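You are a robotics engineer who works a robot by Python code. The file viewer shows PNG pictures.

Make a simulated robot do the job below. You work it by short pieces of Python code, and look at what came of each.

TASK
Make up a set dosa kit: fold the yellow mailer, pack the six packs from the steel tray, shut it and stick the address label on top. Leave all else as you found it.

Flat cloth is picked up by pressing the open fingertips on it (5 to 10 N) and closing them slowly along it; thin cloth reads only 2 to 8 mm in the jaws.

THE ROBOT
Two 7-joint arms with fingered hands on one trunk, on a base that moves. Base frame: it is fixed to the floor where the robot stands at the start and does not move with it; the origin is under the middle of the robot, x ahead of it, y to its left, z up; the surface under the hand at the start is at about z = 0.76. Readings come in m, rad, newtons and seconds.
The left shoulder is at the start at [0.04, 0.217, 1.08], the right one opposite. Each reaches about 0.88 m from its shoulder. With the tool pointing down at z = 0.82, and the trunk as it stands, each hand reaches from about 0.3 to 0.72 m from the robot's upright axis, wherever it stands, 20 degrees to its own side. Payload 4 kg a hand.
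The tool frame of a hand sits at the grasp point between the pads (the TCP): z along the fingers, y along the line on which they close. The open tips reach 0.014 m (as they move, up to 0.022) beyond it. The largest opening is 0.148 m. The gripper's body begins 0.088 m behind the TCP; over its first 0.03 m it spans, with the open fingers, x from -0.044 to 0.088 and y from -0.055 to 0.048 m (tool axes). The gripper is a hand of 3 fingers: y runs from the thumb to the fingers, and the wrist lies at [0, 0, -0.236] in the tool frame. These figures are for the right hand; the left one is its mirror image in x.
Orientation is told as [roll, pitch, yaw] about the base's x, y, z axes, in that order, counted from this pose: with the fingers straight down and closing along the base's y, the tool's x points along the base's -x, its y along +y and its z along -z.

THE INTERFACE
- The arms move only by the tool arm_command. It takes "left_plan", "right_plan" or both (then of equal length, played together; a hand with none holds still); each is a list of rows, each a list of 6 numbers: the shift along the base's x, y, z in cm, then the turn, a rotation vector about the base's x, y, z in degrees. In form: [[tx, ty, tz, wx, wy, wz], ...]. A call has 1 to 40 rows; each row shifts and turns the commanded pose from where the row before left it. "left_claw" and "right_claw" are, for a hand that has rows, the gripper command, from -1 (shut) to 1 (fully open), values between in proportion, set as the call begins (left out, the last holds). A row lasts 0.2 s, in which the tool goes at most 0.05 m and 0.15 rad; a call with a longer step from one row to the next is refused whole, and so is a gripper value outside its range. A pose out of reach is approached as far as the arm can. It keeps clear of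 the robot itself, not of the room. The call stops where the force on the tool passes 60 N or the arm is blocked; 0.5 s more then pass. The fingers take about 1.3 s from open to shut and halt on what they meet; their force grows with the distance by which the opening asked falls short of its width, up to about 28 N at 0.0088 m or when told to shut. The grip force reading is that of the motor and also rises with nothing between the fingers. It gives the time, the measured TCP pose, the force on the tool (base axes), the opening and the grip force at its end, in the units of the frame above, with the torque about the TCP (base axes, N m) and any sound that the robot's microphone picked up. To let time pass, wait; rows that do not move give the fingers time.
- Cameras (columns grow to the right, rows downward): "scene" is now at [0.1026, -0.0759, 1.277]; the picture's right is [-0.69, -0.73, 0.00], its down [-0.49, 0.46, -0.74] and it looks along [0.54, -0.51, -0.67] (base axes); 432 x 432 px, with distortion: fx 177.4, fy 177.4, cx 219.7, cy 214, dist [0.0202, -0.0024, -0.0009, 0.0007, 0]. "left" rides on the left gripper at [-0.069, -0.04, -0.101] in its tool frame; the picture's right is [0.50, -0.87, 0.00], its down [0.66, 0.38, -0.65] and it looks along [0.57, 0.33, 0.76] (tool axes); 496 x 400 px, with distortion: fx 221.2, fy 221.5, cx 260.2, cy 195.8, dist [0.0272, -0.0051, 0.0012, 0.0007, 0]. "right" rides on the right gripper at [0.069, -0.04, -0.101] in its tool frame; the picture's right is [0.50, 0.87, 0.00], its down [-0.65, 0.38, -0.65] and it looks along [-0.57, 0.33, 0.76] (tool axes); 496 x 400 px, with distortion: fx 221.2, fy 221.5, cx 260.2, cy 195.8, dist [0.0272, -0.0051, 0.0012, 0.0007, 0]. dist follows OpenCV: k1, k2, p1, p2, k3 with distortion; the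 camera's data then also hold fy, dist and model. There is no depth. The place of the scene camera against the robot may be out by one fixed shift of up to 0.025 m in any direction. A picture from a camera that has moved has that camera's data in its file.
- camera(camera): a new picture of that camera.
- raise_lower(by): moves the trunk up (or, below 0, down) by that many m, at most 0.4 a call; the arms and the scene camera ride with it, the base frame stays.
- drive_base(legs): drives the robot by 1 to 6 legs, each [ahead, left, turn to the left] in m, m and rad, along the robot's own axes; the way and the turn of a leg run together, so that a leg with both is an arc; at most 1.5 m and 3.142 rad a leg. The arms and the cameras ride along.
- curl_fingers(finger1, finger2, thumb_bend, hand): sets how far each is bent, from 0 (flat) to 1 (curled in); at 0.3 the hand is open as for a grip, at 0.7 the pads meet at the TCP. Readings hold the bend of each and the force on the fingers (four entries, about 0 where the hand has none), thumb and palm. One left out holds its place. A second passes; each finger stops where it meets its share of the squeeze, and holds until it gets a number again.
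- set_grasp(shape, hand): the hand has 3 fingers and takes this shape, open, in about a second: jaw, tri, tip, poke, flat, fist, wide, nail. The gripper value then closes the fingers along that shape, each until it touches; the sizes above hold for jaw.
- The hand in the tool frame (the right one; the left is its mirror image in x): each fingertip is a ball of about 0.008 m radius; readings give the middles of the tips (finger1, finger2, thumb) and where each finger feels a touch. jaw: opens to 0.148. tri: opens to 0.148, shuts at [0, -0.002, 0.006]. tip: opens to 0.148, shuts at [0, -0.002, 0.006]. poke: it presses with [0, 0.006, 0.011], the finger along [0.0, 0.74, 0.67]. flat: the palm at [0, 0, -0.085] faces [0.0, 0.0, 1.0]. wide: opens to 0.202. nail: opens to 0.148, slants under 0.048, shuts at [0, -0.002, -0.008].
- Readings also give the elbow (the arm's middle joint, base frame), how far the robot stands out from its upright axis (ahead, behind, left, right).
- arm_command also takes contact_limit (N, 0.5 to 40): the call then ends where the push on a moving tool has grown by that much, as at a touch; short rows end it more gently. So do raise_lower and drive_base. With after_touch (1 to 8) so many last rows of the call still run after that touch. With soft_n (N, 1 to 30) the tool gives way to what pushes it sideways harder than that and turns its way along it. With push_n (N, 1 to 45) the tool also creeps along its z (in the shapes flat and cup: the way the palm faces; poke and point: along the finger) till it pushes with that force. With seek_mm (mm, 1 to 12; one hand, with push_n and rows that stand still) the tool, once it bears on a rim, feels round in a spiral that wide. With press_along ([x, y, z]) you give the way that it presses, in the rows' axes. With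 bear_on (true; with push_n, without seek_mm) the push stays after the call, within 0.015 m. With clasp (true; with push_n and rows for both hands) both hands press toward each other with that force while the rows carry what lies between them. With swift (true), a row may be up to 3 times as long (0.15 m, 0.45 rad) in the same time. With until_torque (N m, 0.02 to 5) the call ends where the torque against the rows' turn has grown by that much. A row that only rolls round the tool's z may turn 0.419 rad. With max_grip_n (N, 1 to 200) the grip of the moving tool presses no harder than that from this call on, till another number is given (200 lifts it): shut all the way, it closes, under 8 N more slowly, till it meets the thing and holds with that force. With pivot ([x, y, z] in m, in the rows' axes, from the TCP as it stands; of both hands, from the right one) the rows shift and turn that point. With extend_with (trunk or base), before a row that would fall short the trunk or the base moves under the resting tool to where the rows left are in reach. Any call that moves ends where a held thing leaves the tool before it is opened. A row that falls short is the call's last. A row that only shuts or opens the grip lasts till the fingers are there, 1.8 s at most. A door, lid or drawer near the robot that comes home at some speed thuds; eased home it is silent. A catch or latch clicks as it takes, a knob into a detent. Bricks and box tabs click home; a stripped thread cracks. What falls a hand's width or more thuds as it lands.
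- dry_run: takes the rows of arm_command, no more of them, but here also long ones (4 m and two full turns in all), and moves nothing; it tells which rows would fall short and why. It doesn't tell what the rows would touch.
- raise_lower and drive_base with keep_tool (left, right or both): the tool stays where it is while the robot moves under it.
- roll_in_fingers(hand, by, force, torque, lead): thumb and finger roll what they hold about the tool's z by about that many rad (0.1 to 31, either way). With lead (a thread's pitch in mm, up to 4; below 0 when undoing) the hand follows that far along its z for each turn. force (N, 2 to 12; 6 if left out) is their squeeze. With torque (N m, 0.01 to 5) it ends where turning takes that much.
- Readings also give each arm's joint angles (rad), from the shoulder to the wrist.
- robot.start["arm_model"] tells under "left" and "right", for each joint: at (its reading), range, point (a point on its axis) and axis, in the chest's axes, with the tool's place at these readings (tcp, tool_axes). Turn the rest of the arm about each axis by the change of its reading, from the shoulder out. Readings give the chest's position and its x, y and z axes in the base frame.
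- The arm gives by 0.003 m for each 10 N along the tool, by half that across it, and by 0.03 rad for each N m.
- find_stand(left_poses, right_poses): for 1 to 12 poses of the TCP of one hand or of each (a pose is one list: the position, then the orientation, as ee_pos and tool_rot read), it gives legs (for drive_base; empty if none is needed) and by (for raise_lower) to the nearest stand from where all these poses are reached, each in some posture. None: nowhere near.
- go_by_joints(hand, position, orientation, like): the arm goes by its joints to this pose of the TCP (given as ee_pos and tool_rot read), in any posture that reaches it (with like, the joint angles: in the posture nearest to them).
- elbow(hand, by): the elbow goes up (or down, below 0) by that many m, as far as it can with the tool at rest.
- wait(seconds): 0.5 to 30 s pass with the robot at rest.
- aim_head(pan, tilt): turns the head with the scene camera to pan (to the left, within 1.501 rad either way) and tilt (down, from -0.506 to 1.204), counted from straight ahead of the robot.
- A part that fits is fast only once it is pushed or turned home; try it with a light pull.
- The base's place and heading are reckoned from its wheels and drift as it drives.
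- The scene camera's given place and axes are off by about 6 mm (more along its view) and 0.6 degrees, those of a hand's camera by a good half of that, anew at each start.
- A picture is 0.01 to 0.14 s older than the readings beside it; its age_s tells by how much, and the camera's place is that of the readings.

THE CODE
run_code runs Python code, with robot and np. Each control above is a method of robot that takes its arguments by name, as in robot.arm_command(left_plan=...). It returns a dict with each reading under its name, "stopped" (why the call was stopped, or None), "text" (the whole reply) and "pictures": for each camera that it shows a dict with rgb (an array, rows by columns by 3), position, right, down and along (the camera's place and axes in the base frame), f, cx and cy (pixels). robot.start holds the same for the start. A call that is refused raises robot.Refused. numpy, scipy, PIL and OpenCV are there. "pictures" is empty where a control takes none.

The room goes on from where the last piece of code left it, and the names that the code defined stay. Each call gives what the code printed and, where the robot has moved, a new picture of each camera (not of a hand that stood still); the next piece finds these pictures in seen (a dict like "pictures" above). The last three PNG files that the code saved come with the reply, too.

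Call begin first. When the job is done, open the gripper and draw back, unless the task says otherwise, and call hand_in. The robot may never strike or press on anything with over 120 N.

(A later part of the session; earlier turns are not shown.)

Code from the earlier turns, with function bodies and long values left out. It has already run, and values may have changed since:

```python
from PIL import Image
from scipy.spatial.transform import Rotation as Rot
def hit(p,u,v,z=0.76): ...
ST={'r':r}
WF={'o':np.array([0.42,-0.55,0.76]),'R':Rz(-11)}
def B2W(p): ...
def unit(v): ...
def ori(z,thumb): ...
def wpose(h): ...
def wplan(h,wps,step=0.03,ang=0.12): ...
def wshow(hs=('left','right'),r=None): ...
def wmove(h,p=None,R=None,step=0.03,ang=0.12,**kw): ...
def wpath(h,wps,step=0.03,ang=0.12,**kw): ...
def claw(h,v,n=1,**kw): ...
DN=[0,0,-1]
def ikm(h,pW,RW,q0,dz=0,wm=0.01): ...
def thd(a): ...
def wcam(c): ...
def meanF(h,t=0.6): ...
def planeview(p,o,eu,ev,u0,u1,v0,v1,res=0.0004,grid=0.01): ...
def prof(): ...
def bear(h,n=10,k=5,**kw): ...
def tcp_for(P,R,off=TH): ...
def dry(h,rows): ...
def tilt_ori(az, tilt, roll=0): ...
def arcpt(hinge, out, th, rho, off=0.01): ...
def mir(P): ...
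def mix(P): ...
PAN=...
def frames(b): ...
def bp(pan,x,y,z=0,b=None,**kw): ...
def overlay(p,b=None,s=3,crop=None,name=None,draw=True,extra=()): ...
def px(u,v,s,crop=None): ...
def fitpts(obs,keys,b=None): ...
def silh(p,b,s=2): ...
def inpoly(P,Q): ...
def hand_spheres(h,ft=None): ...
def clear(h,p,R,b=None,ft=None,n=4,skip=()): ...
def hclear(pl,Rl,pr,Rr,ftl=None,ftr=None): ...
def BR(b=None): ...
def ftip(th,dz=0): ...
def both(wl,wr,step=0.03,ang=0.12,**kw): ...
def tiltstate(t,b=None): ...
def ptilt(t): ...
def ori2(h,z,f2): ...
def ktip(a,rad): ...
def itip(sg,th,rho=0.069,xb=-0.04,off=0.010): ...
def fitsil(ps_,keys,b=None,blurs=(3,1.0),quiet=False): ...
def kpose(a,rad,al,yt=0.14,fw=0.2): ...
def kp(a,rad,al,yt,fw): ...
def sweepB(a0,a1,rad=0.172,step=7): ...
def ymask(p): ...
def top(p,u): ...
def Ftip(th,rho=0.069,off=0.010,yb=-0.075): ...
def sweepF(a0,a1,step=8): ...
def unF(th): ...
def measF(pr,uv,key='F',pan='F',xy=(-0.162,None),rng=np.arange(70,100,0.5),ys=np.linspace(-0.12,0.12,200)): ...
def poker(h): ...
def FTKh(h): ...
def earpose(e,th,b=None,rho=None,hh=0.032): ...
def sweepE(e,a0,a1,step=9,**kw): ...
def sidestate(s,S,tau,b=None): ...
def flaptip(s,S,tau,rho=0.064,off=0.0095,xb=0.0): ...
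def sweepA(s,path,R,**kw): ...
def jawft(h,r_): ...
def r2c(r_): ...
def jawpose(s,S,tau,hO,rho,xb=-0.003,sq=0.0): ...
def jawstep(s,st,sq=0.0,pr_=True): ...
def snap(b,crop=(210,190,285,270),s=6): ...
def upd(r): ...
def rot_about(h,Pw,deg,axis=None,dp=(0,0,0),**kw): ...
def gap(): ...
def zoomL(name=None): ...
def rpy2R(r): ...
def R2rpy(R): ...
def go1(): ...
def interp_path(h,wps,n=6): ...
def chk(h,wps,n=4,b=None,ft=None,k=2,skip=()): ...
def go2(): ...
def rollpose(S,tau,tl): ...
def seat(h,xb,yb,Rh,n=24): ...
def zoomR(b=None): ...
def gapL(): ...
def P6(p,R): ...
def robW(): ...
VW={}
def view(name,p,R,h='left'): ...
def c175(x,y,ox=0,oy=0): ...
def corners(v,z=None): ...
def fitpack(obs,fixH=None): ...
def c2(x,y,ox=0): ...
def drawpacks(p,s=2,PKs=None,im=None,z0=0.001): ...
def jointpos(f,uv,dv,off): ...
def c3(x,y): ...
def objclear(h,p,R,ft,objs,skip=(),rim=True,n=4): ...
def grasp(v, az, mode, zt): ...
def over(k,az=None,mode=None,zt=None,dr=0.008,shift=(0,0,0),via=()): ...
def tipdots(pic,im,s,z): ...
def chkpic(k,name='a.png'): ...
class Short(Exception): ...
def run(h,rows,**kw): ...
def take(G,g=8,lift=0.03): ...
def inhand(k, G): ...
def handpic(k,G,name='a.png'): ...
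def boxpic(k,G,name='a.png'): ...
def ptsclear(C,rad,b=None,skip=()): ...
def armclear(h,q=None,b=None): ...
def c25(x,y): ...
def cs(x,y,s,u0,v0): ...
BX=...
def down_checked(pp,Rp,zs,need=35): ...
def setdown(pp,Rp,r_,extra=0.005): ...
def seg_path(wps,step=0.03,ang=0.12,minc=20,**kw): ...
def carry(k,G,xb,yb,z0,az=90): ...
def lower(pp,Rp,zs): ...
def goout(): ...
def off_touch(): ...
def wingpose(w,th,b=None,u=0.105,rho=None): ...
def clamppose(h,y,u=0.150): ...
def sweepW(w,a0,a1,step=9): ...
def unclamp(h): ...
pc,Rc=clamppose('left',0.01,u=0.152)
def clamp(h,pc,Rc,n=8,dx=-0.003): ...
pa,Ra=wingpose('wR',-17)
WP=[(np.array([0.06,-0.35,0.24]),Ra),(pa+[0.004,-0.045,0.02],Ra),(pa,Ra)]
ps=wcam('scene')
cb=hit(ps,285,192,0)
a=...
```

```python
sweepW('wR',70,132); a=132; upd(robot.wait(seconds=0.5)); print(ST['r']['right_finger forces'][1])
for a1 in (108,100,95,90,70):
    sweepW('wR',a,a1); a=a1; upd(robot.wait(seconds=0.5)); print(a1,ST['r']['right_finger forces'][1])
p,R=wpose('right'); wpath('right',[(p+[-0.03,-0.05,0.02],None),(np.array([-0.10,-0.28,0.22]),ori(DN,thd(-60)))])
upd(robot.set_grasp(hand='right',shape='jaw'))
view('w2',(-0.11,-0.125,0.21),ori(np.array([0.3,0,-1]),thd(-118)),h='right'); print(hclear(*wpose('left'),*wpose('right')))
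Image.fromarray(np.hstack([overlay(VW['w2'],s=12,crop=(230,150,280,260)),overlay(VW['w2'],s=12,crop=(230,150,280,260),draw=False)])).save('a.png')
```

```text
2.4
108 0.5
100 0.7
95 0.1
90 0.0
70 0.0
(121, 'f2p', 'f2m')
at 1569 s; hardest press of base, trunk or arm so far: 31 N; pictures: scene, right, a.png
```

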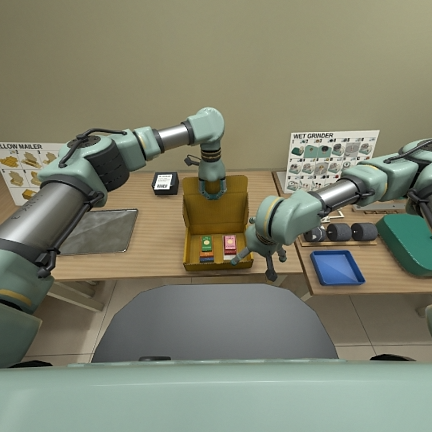

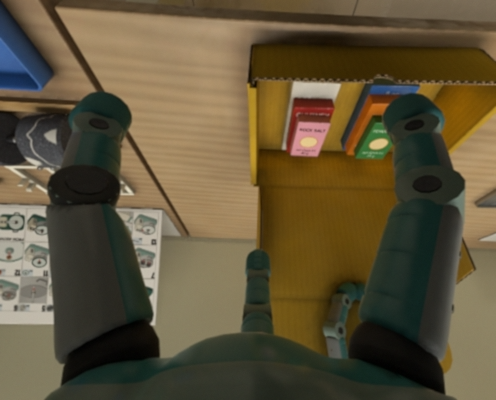

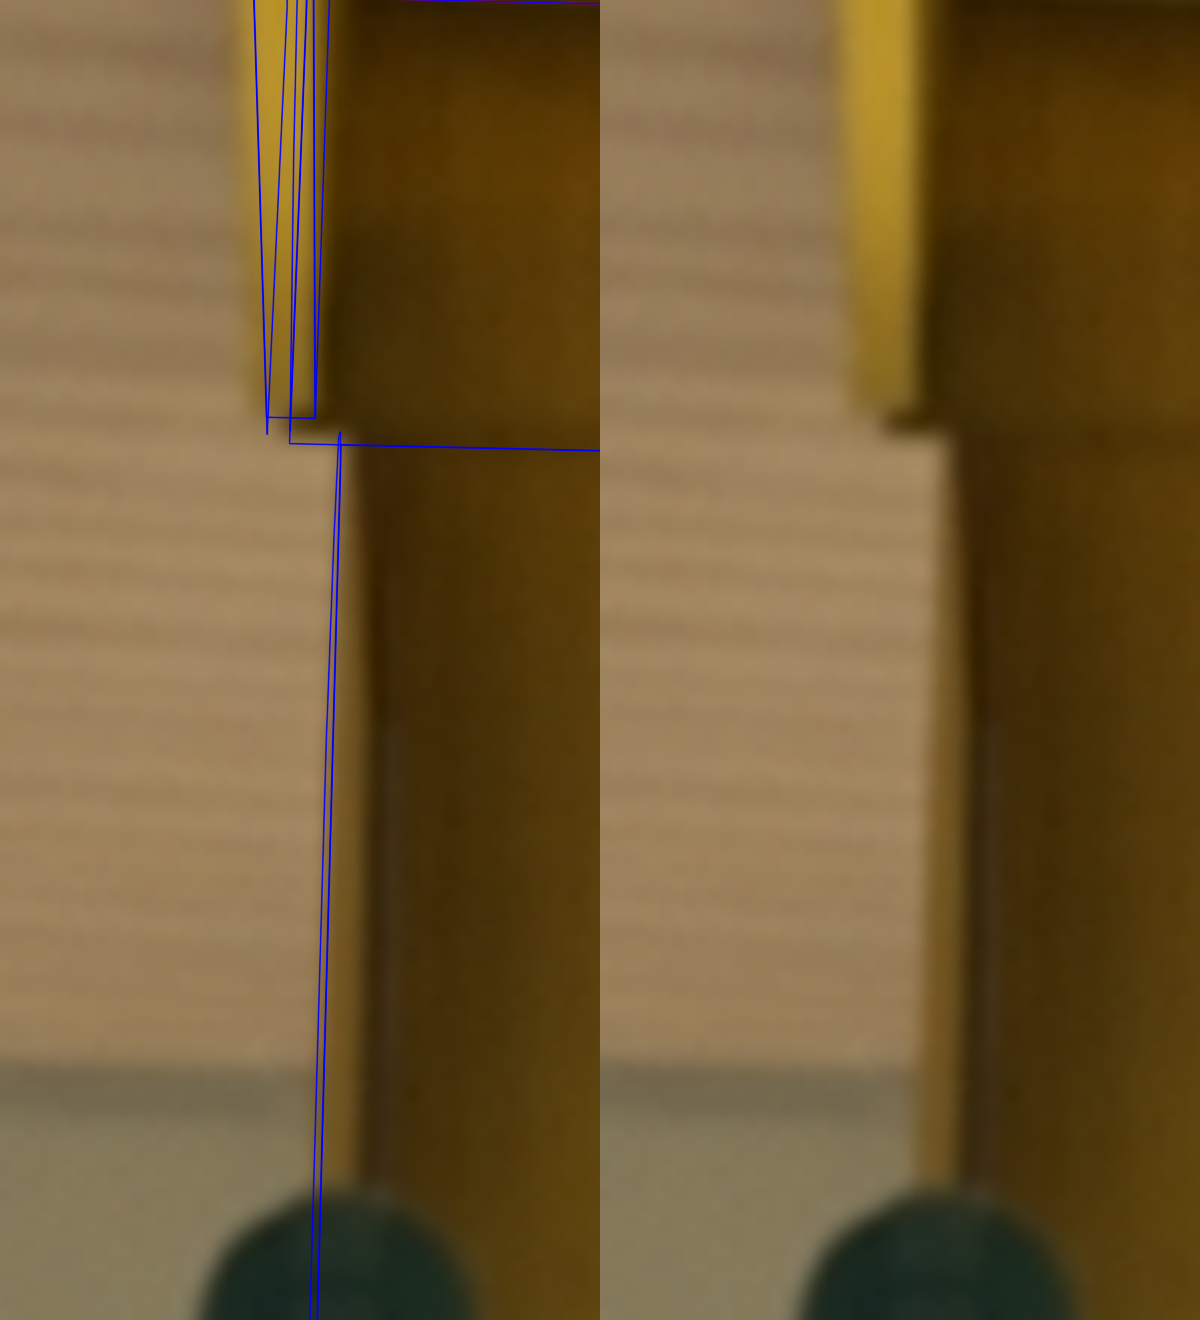

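```python
BX['wR']=93
PAN['lid']=('B',(0.163,0),(1,0),[(0.163,-0.1175),(0.326,-0.1175),(0.326,0.1175),(0.163,0.1175)])
PAN['T']=('lid',(0.326,0),(1,0),[(0.326,-0.112),(0.38,-0.112),(0.393,-0.106),(0.399,-0.092),(0.399,0.092),(0.393,0.106),(0.38,0.112),(0.326,0.112)])
def tuckpinch(th,lam,rel,rho=0.054,y=0.01):
    b=dict(BX,T=th,lid=lam); P=bp('T',0.326+rho,y,0,b); z=unit(bp('T',0.326,y,0,b)-P); ey=BR()@[0,1,0]
    z=Rot.from_rotvec(-ey*np.radians(rel)).apply(z); R=ori(z,np.cross(z,ey)); return P-0.003*z+0.0028*R[:,1],R,b
TP=[(-2,-2.4,0),(0,-3,8),(8,-5,12),(18,-7,12),(30,-8,8),(45,-8,4),(60,-8,0),(75,-8,-4),(90,-8,-7),(104,-8,-9)]
wmove('right',np.array([-0.10,-0.30,0.24]),ori(DN,thd(-40)))
q=np.array(ST['r']['left_joint angles'])
for s in TP:
    p_,R_,b=tuckpinch(*s); q,e,pts=ikm('left',p_,R_,q)
    print(s,(p_*1000).round(),R_[:,2].round(2),(-R_[:,1]).round(2),clear('left',p_,R_,b=b,ft=jawft('left',0.008),skip=('T',),n=2),q.round(2),round(e,4),pts[3].round(2))
dry('left',wplan('left',[tuckpinch(*s)[:2] for s in TP],step=0.045,ang=0.14))
```

```text
(-2, -2.4, 0) [ 92.   9. 299.] [-0.13 -0.   -0.99] [ 0.99  0.03 -0.13] f1T-lid:42 f2T-lid:42 [ 1.54  0.07 -1.46  0.98  2.33 -2.13 -1.45] 0.0004 [-0.07  0.21  0.51]
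(0, -3, 8) [ 92.   9. 299.] [ 0.03  0.   -1.  ] [1.   0.03 0.03] f1T-lid:41 f2T-lid:41 [ 1.56  0.15 -1.51  1.24  2.15 -1.97 -1.38] 0.0002 [-0.07  0.24  0.52]
(8, -5, 12) [ 92.   9. 298.] [ 0.21  0.01 -0.98] [0.98 0.03 0.21] f1T-lid:41 f2T-lid:41 [ 1.57  0.21 -1.55  1.45  1.96 -1.86 -1.27] 0.0001 [-0.07  0.26  0.52]
(18, -7, 12) [ 90.   9. 296.] [ 0.34  0.01 -0.94] [0.94 0.03 0.34] f1T-lid:41 f2T-lid:41 [ 1.57  0.24 -1.58  1.61  1.79 -1.82 -1.16] 0.0001 [-0.08  0.27  0.52]
(30, -8, 8) [ 82.   8. 292.] [ 0.45  0.02 -0.89] [0.89 0.03 0.45] f1T-lid:41 f2T-lid:41 [ 1.56  0.26 -1.61  1.75  1.65 -1.83 -1.02] 0.0001 [-0.08  0.28  0.52]
(45, -8, 4) [ 69.   8. 285.] [ 0.61  0.02 -0.79] [0.79 0.03 0.62] f1T-lid:42 f2T-lid:42 [ 1.52  0.27 -1.68  1.93  1.44 -1.92 -0.79] 0.0001 [-0.08  0.28  0.5 ]
(60, -8, 0) [ 59.   8. 275.] [ 0.75  0.03 -0.66] [0.66 0.02 0.75] f1T-lid:42 f2T-lid:42 [ 1.44  0.25 -1.75  2.04  1.26 -2.09 -0.58] 0.0002 [-0.08  0.28  0.47]
(75, -8, -4) [ 51.   7. 263.] [ 0.87  0.03 -0.5 ] [0.5  0.02 0.87] thT-lid:42 f1T-lid:43 [ 0.68  0.15 -1.09  2.08  0.54 -2.26 -1.29] 0.0005 [-0.2   0.24  0.25]
(90, -8, -7) [ 47.   7. 248.] [ 0.95  0.03 -0.31] [0.31 0.01 0.95] thT-lid:42 f1T-lid:43 [ 0.48  0.15 -1.08  2.05 -0.02 -1.88 -1.53] 0.0002 [-0.26  0.24  0.21]
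(104, -8, -9) [ 46.   7. 235.] [ 0.99  0.03 -0.11] [0.11 0.   0.99] f1T-lid:40 f2T-lid:40 [ 0.41  0.19 -1.14  1.93 -0.42 -1.62 -1.45] 0.0001 [-0.28  0.25  0.19]
18 every row is in reach
at 1572 s; hardest press of base, trunk or arm so far: 31 N; pictures: scene, right
```

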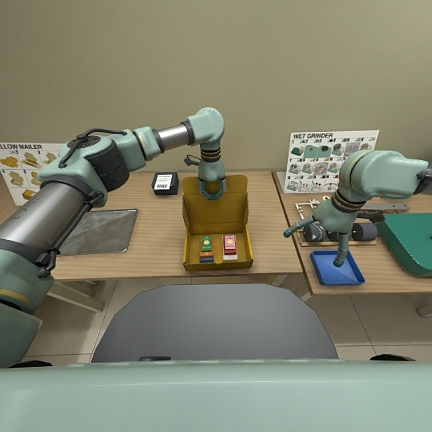

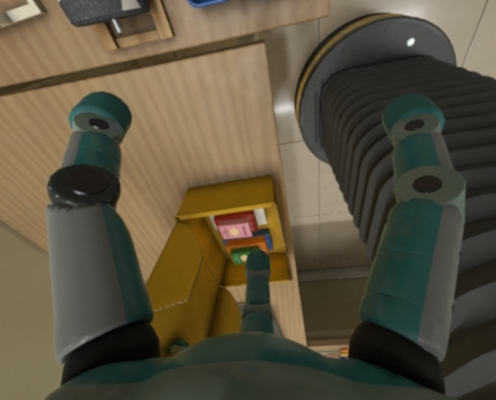

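```python
view('sideR',(-0.01,-0.29,0.27),ori(np.array([0,0.75,-1]),np.array([0.866,-0.32,-0.24])),h='right'); print(armclear('right'),B2W(np.array(ST['r']['right_elbow'])).round(2))
p,R=wpose('left'); fw=BR()@[1,0,0]
wmove('left',p+[0,0,0.002],None); claw('left',r2c(0.016),n=4); upd(robot.wait(seconds=0.5))
p_,R_,b=tuckpinch(*TP[0])
wmove('left',p_-0.002*fw,R_,step=0.012,contact_limit=2.5)
claw('left',-1,n=4); print('pinched',meanF('left',0.6).round(1),ST['r']['left_finger forces'],ST['r']['left_fingertips'])
def sidepic(b): return overlay(wcam('right'),b,s=3,crop=(130,60,340,330))
ims=[sidepic(b)]
for s in TP[1:5]:
    p_,R_,b=tuckpinch(*s); wmove('left',p_,R_,step=0.005,ang=0.05); print(s,meanF('left',0.5).round(1),ST['r']['left_torque'],ST['r']['left_finger forces'])
    if s[0] in (8,30): ims.append(sidepic(b))
Image.fromarray(np.hstack(ims)).save('a.png')
```

```text
((325, 'T'), array([-0.269, -0.542,  0.482])) [-0.27 -0.54  0.48]
  !! STOP stopped in row 2 (left hand): the force on the tool changed by as much as was asked; the commanded pose now li
pinched [-0.1  0.8 -0.1] [0.1, 0.1, 0.1, 0.1, 21.9, 0.0] [[-0.0036, 0.002, 0.0036], [0.0074, 0.0037, 0.0022], [0.0005, -0.0096, 0.0034]]
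(0, -3, 8) [-0.4 -0.  -4.4] [0.01, -0.05, -0.04] [0.1, 0.0, 0.1, 0.0, 22.0, 0.0]
(8, -5, 12) [-0.1  0.1 -3.4] [0.02, 0.06, 0.05] [0.1, 0.1, 0.1, 0.1, 21.5, 0.0]
(18, -7, 12) [-0.7 -0.4 -3.1] [0.01, 0.17, 0.0] [0.0, 0.1, 0.0, 0.1, 22.6, 0.1]
(30, -8, 8) [-0.4  0.2 -2.8] [0.08, 0.25, -0.01] [0.0, 0.0, 0.0, 0.1, 23.1, 0.1]
at 1589 s; hardest press of base, trunk or arm so far: 31 N; pictures: scene, right, left, a.png
```

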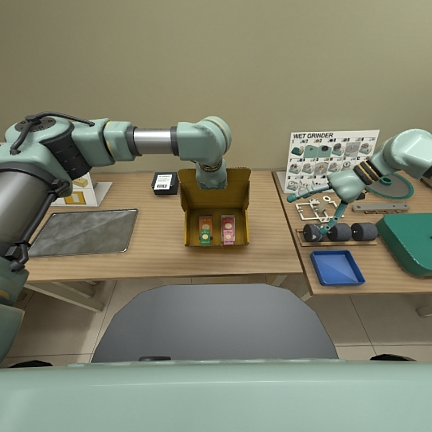

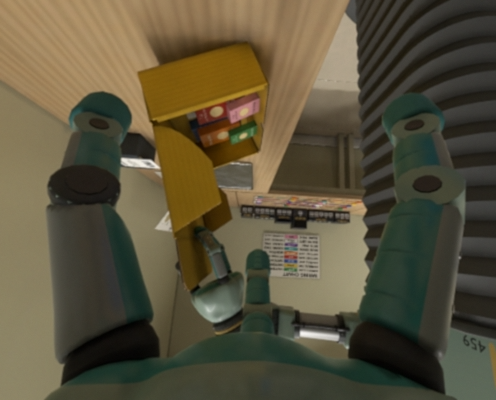

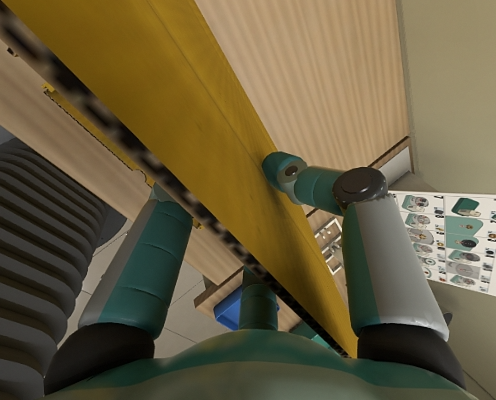

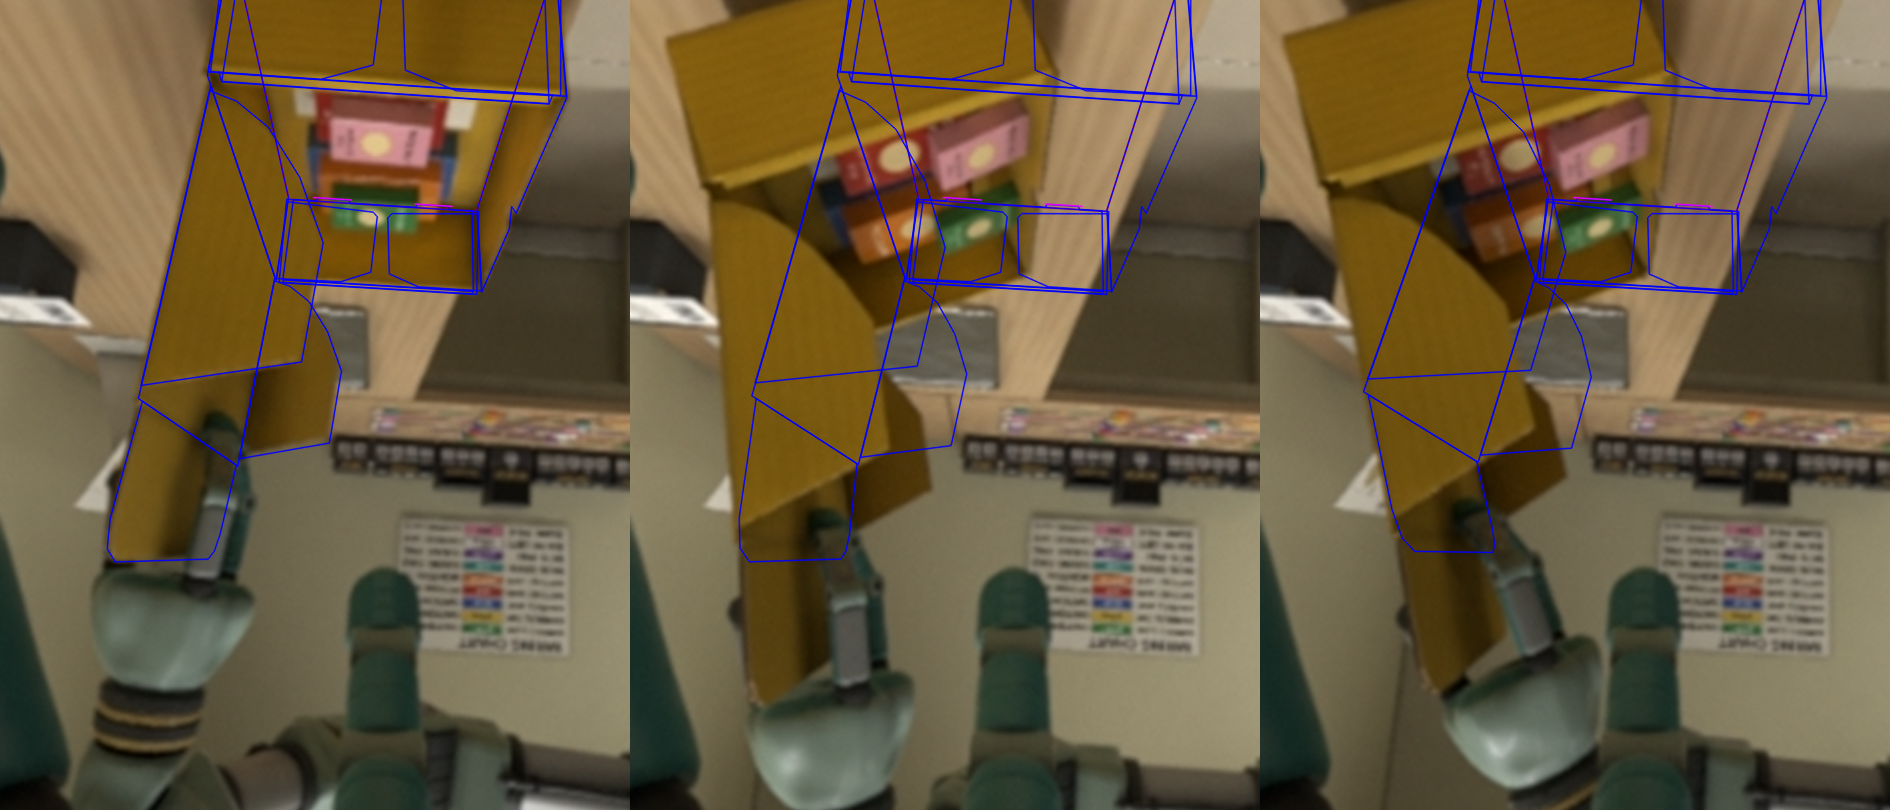

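```python
pr=wcam('right'); ps=wcam('scene')
b=dict(BX,x=0.04,z=0.03,pitch=-22,lid=0,T=0)
b=fitpts([(pr,'base',(0.086,-0.129),(139,71)),(pr,'base',(-0.086,-0.129),(249,43)),(pr,'SR',(0.086,-0.207),(151,121)),(pr,'SR',(-0.086,-0.207),(268,84)),(pr,'F',(-0.162,0.125),(260,151)),(pr,'wR',(0.297,-0.187),(221,202)),(pr,'lid',(0.326,-0.1175),(176,237))],['x','y','z','pitch','lid'],b)
print('front edge',(bp('base',-0.085,0,-0.001,b)*1000).round(1),'hand',(wpose('left')[0]*1000).round(1))
overlay(pr,b,s=4,crop=(110,20,330,340),name='a.png'); Image.fromarray(snap(b,crop=(160,150,280,270),s=6)).save('c.png')
```

```text
{'x': 0.0818, 'y': -0.0019, 'z': 0.0358, 'pitch': -23.6, 'lid': -2.8} res [-1.9  1.7 -0.  -1.3  1.3 -0.9 -0.6  1.1  2.   1.8  1.3 -0.2 -1.3 -1.1]
front edge [ 4.3 -4.5  1.9] hand [ 81.5   9.3 292.1]
at 1589 s; hardest press of base, trunk or arm so far: 31 N; pictures: a.png, c.png
```

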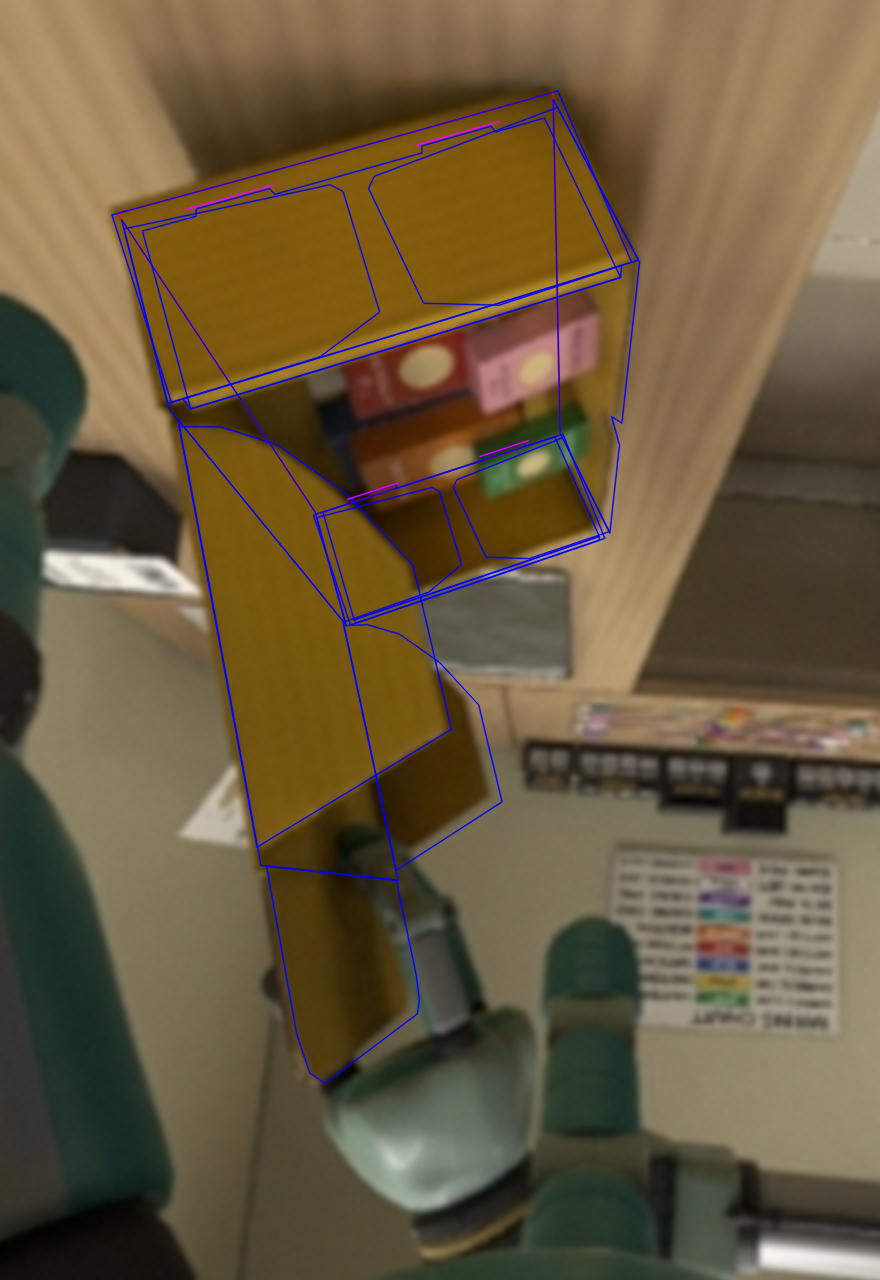

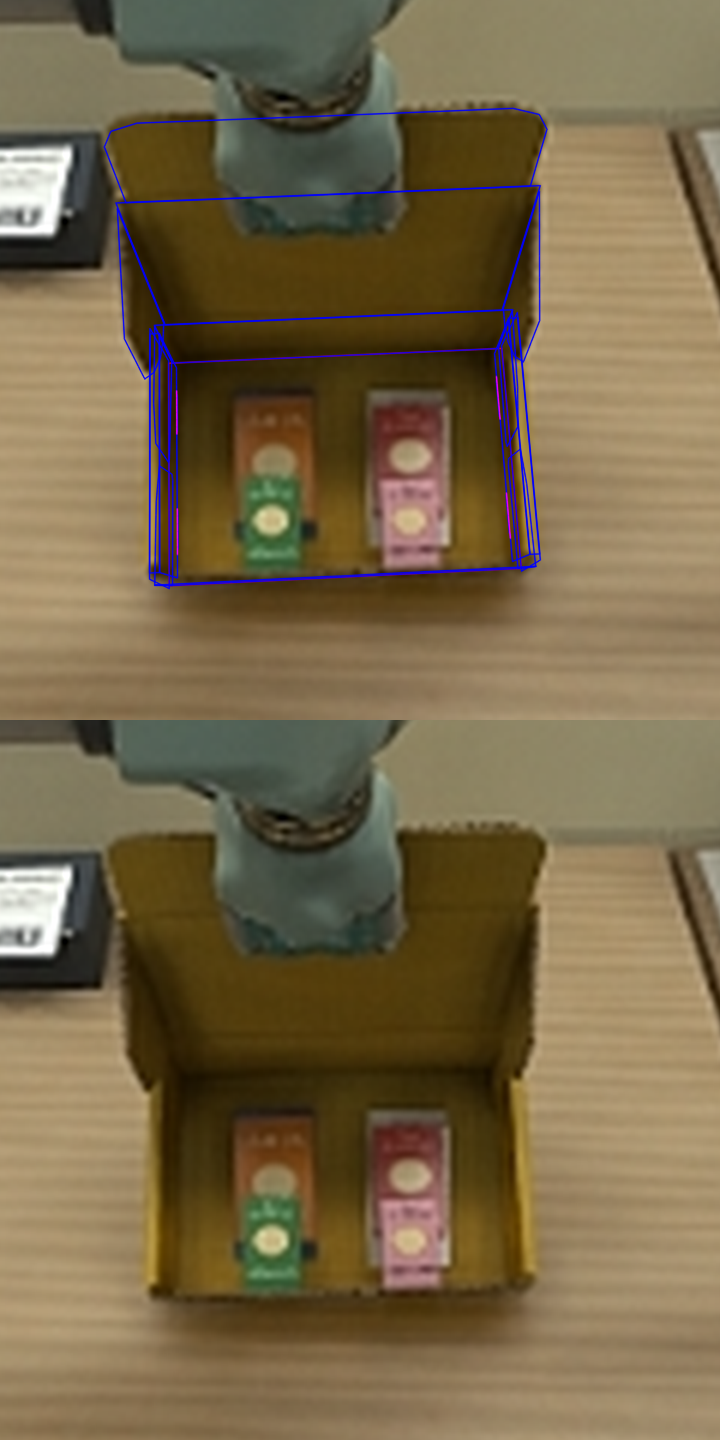

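```python
p,R=wpose('left'); ey=BR()@[0,1,0]; v0=np.array([0.0775,0.289]); wps=[]
for a in (4,8,12,16,19,21.5,23):
    ar=np.radians(a); v1=np.array([v0[0]*np.cos(ar)+v0[1]*np.sin(ar),-v0[0]*np.sin(ar)+v0[1]*np.cos(ar)]); dv=v1-v0
    wps.append((p+BR()@[dv[0]*0.55,0,dv[1]],Rot.from_rotvec(ey*ar).as_matrix()@R))
ok=dry('left',wplan('left',wps,step=0.03,ang=0.1))
for w in wps:
    r=wmove('left',*w,step=0.003,ang=0.02,contact_limit=6); print((wpose('left')[0]*1000).round(1),meanF('left',0.5).round(1))
    if r['stopped']: break
overlay(wcam('right'),s=4,crop=(110,20,330,340),name='a.png',draw=False); overlay(wcam('scene'),s=7,crop=(160,150,280,280),name='c.png',draw=False)
```

```text
7 every row is in reach
[ 94.6   8.5 286.7] [ 0.3  0.5 -2.2]
[101.9  10.4 277.1] [ 0.7 -1.7 -1.2]
[115.4  11.  271.5] [ 0.9  0.6 -0.3]
[122.1   9.3 260.4] [ 1.4  1.  -0.3]
[132.6  11.  250.1] [ 1.4  0.6 -0.4]
[136.8  11.3 244.4] [ 1.5  0.3 -0.4]
[139.7  11.5 238. ] [ 1.6  0.3 -0.4]
at 1602 s; hardest press of base, trunk or arm so far: 31 N; pictures: scene, left, a.png, c.png
```

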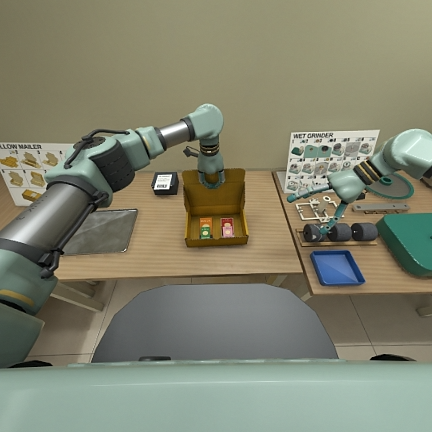

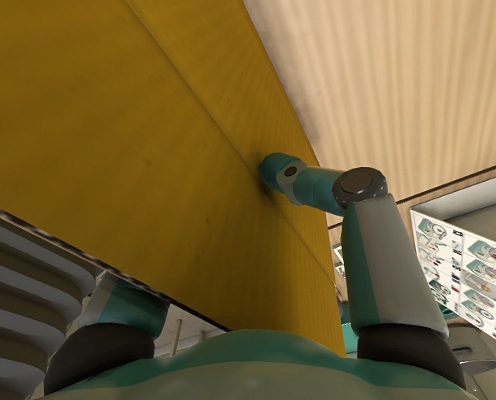

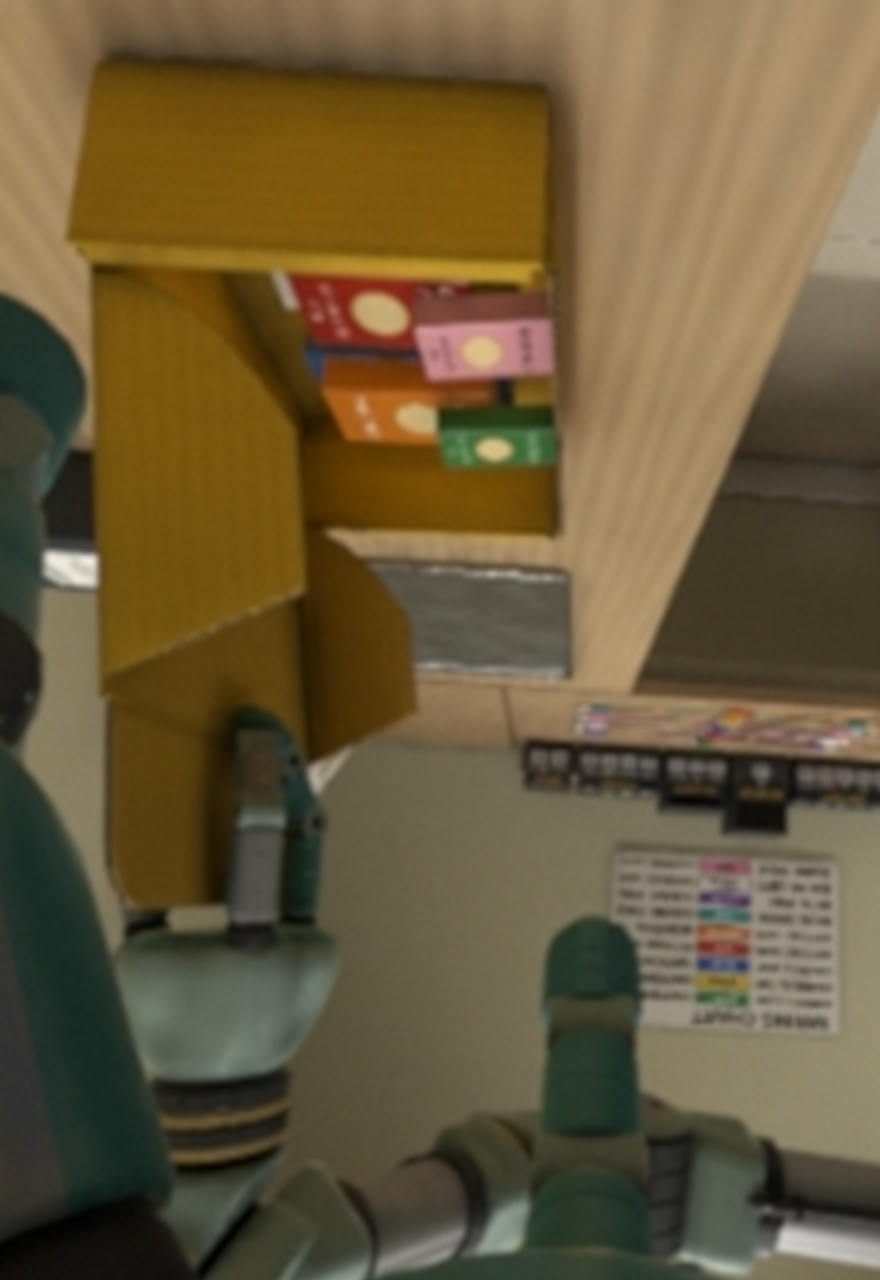

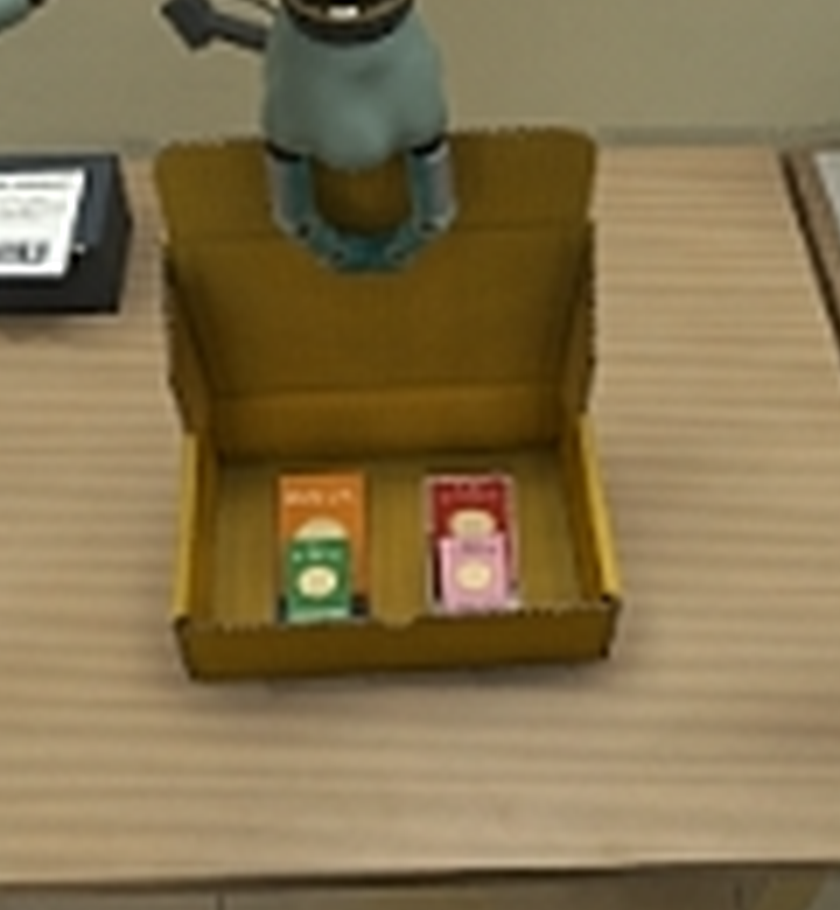

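```python
p,R=wpose('left')
wmove('left',p+[0.012,0,-0.0005],None,step=0.003); print(meanF('left',0.5).round(1))
for rr in (0.018,0.03,0.045):
    claw('left',r2c(rr),n=4); print(rr,meanF('left',0.5).round(1),ST['r']['left_finger forces'],ST['r']['left_fingertips'])
pr=wcam('right'); overlay(pr,s=4,crop=(100,20,330,340),name='a.png',draw=False); wshow(('left',))
```

```text
[ 0.3 -0.1 -2.1]
0.018 [ 0.3 -0.1 -0.2] [0.1, 0.1, 0.1, 0.0, 0.6, 0.0] [[-0.0067, 0.0045, 0.0029], [0.0093, 0.0049, 0.0034], [0.0001, -0.0142, 0.0042]]
0.03 [0.4 0.1 0.1] [0.0, 0.0, 0.0, 0.1, 0.0, 0.0] [[-0.0259, 0.0141, 0.006], [0.0263, 0.0151, 0.006], [-0.0002, -0.0294, 0.006]]
0.045 [ 0.1 -0.   0.4] [0.0, 0.0, 0.0, 0.1, 0.0, 0.0] [[-0.0384, 0.0221, 0.0051], [0.039, 0.0217, 0.0061], [-0.0004, -0.0453, 0.006]]
left W [151.   10.2 238.5] z [ 0.06  0.   -1.  ] th [1.   0.03 0.06] F [ 0.6  0.4 -0.1] w 0.0737 ff [0.0, 0.0, 0.0, 0.1, 0.0] q [1.46, 0.05, -1.48, 0.91, 1.96, -1.85, -1.67]
   left_mean force : [0.12, -0.06, 0.4]
   right_mean force : [0.01, -0.03, 0.31]
   hardest press of base, trunk or arm so far : 31 N
at 1611 s; hardest press of base, trunk or arm so far: 31 N; pictures: scene, left, a.png
```

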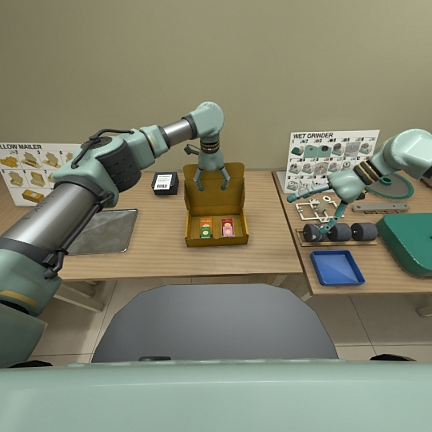

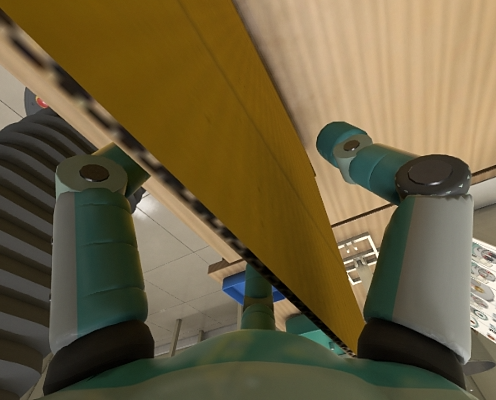

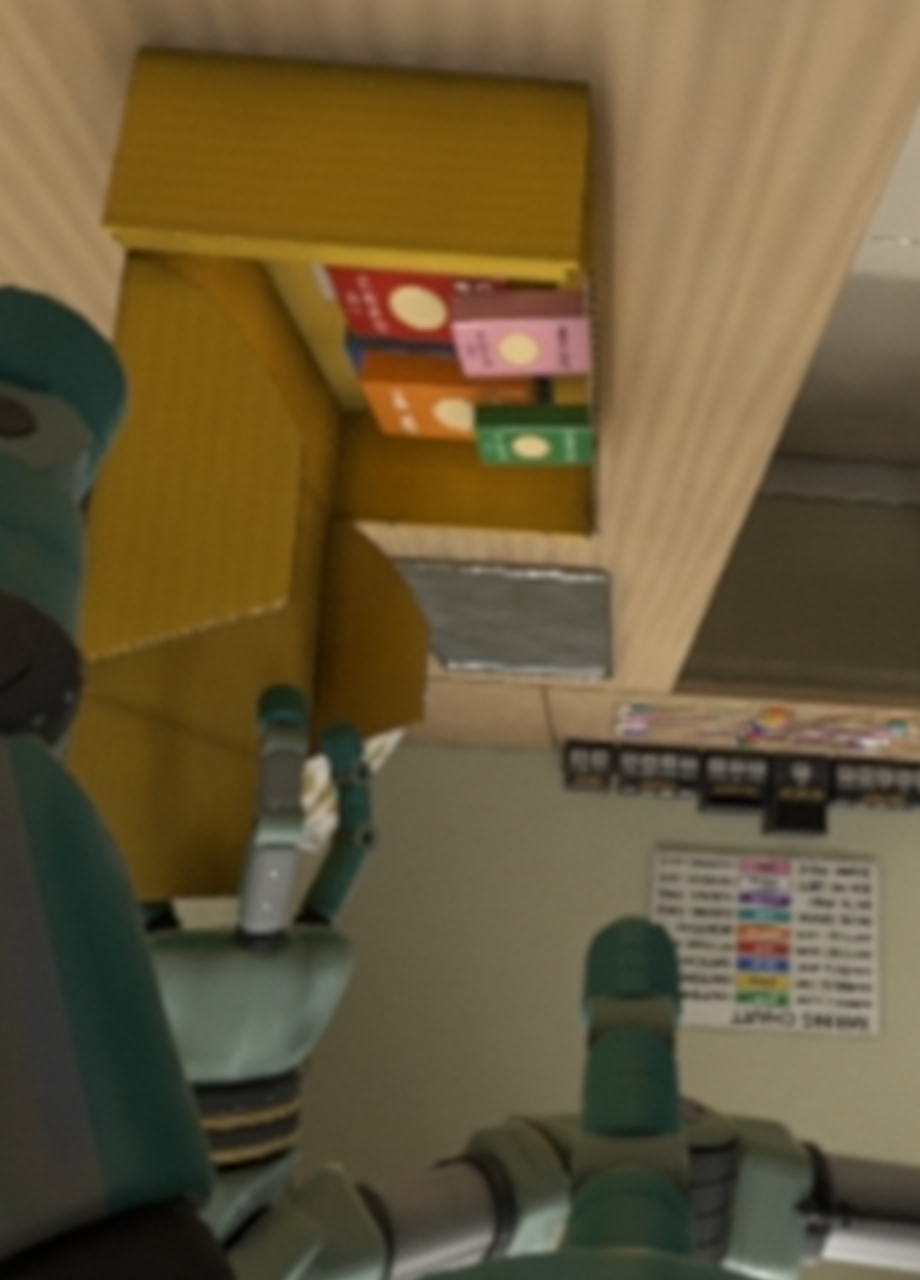

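```python
def must(r):
    if r['stopped']: raise Short('stopped: '+r['stopped'][:60])
    return r
p,R=wpose('left')
must(wmove('left',p+[0,0,0.05],None,step=0.012,contact_limit=2)); must(wmove('left',p+[0,0,0.12],None,step=0.02))
wpath('left',[(np.array([-0.04,0.10,0.36]),ori(DN,thd(50))),(np.array([-0.07,0.06,0.25]),ori(DN,thd(110)))],left_claw=1)
upd(robot.drive_base(legs=[[0.07,0,0]])); print(robW())
BX.update(x=0.085,y=-0.002,lid=2,T=2)
view('s2',(0.025,0.0,0.22),ori(np.array([0.15,0,-1]),thd(120))); print(armclear('left'))
VW['s3']=wcam('right')
overlay(VW['s2'],s=3,name='a.png'); overlay(VW['s3'],s=3,name='b.png')
```

```text
(array([-0.41055311, -0.00480382]), np.float64(-0.05915590261646564))
((180, 'T'), array([-0.007,  0.253,  0.577]))
at 1622 s; hardest press of base, trunk or arm so far: 31 N; pictures: scene, right, left, a.png, b.png
```

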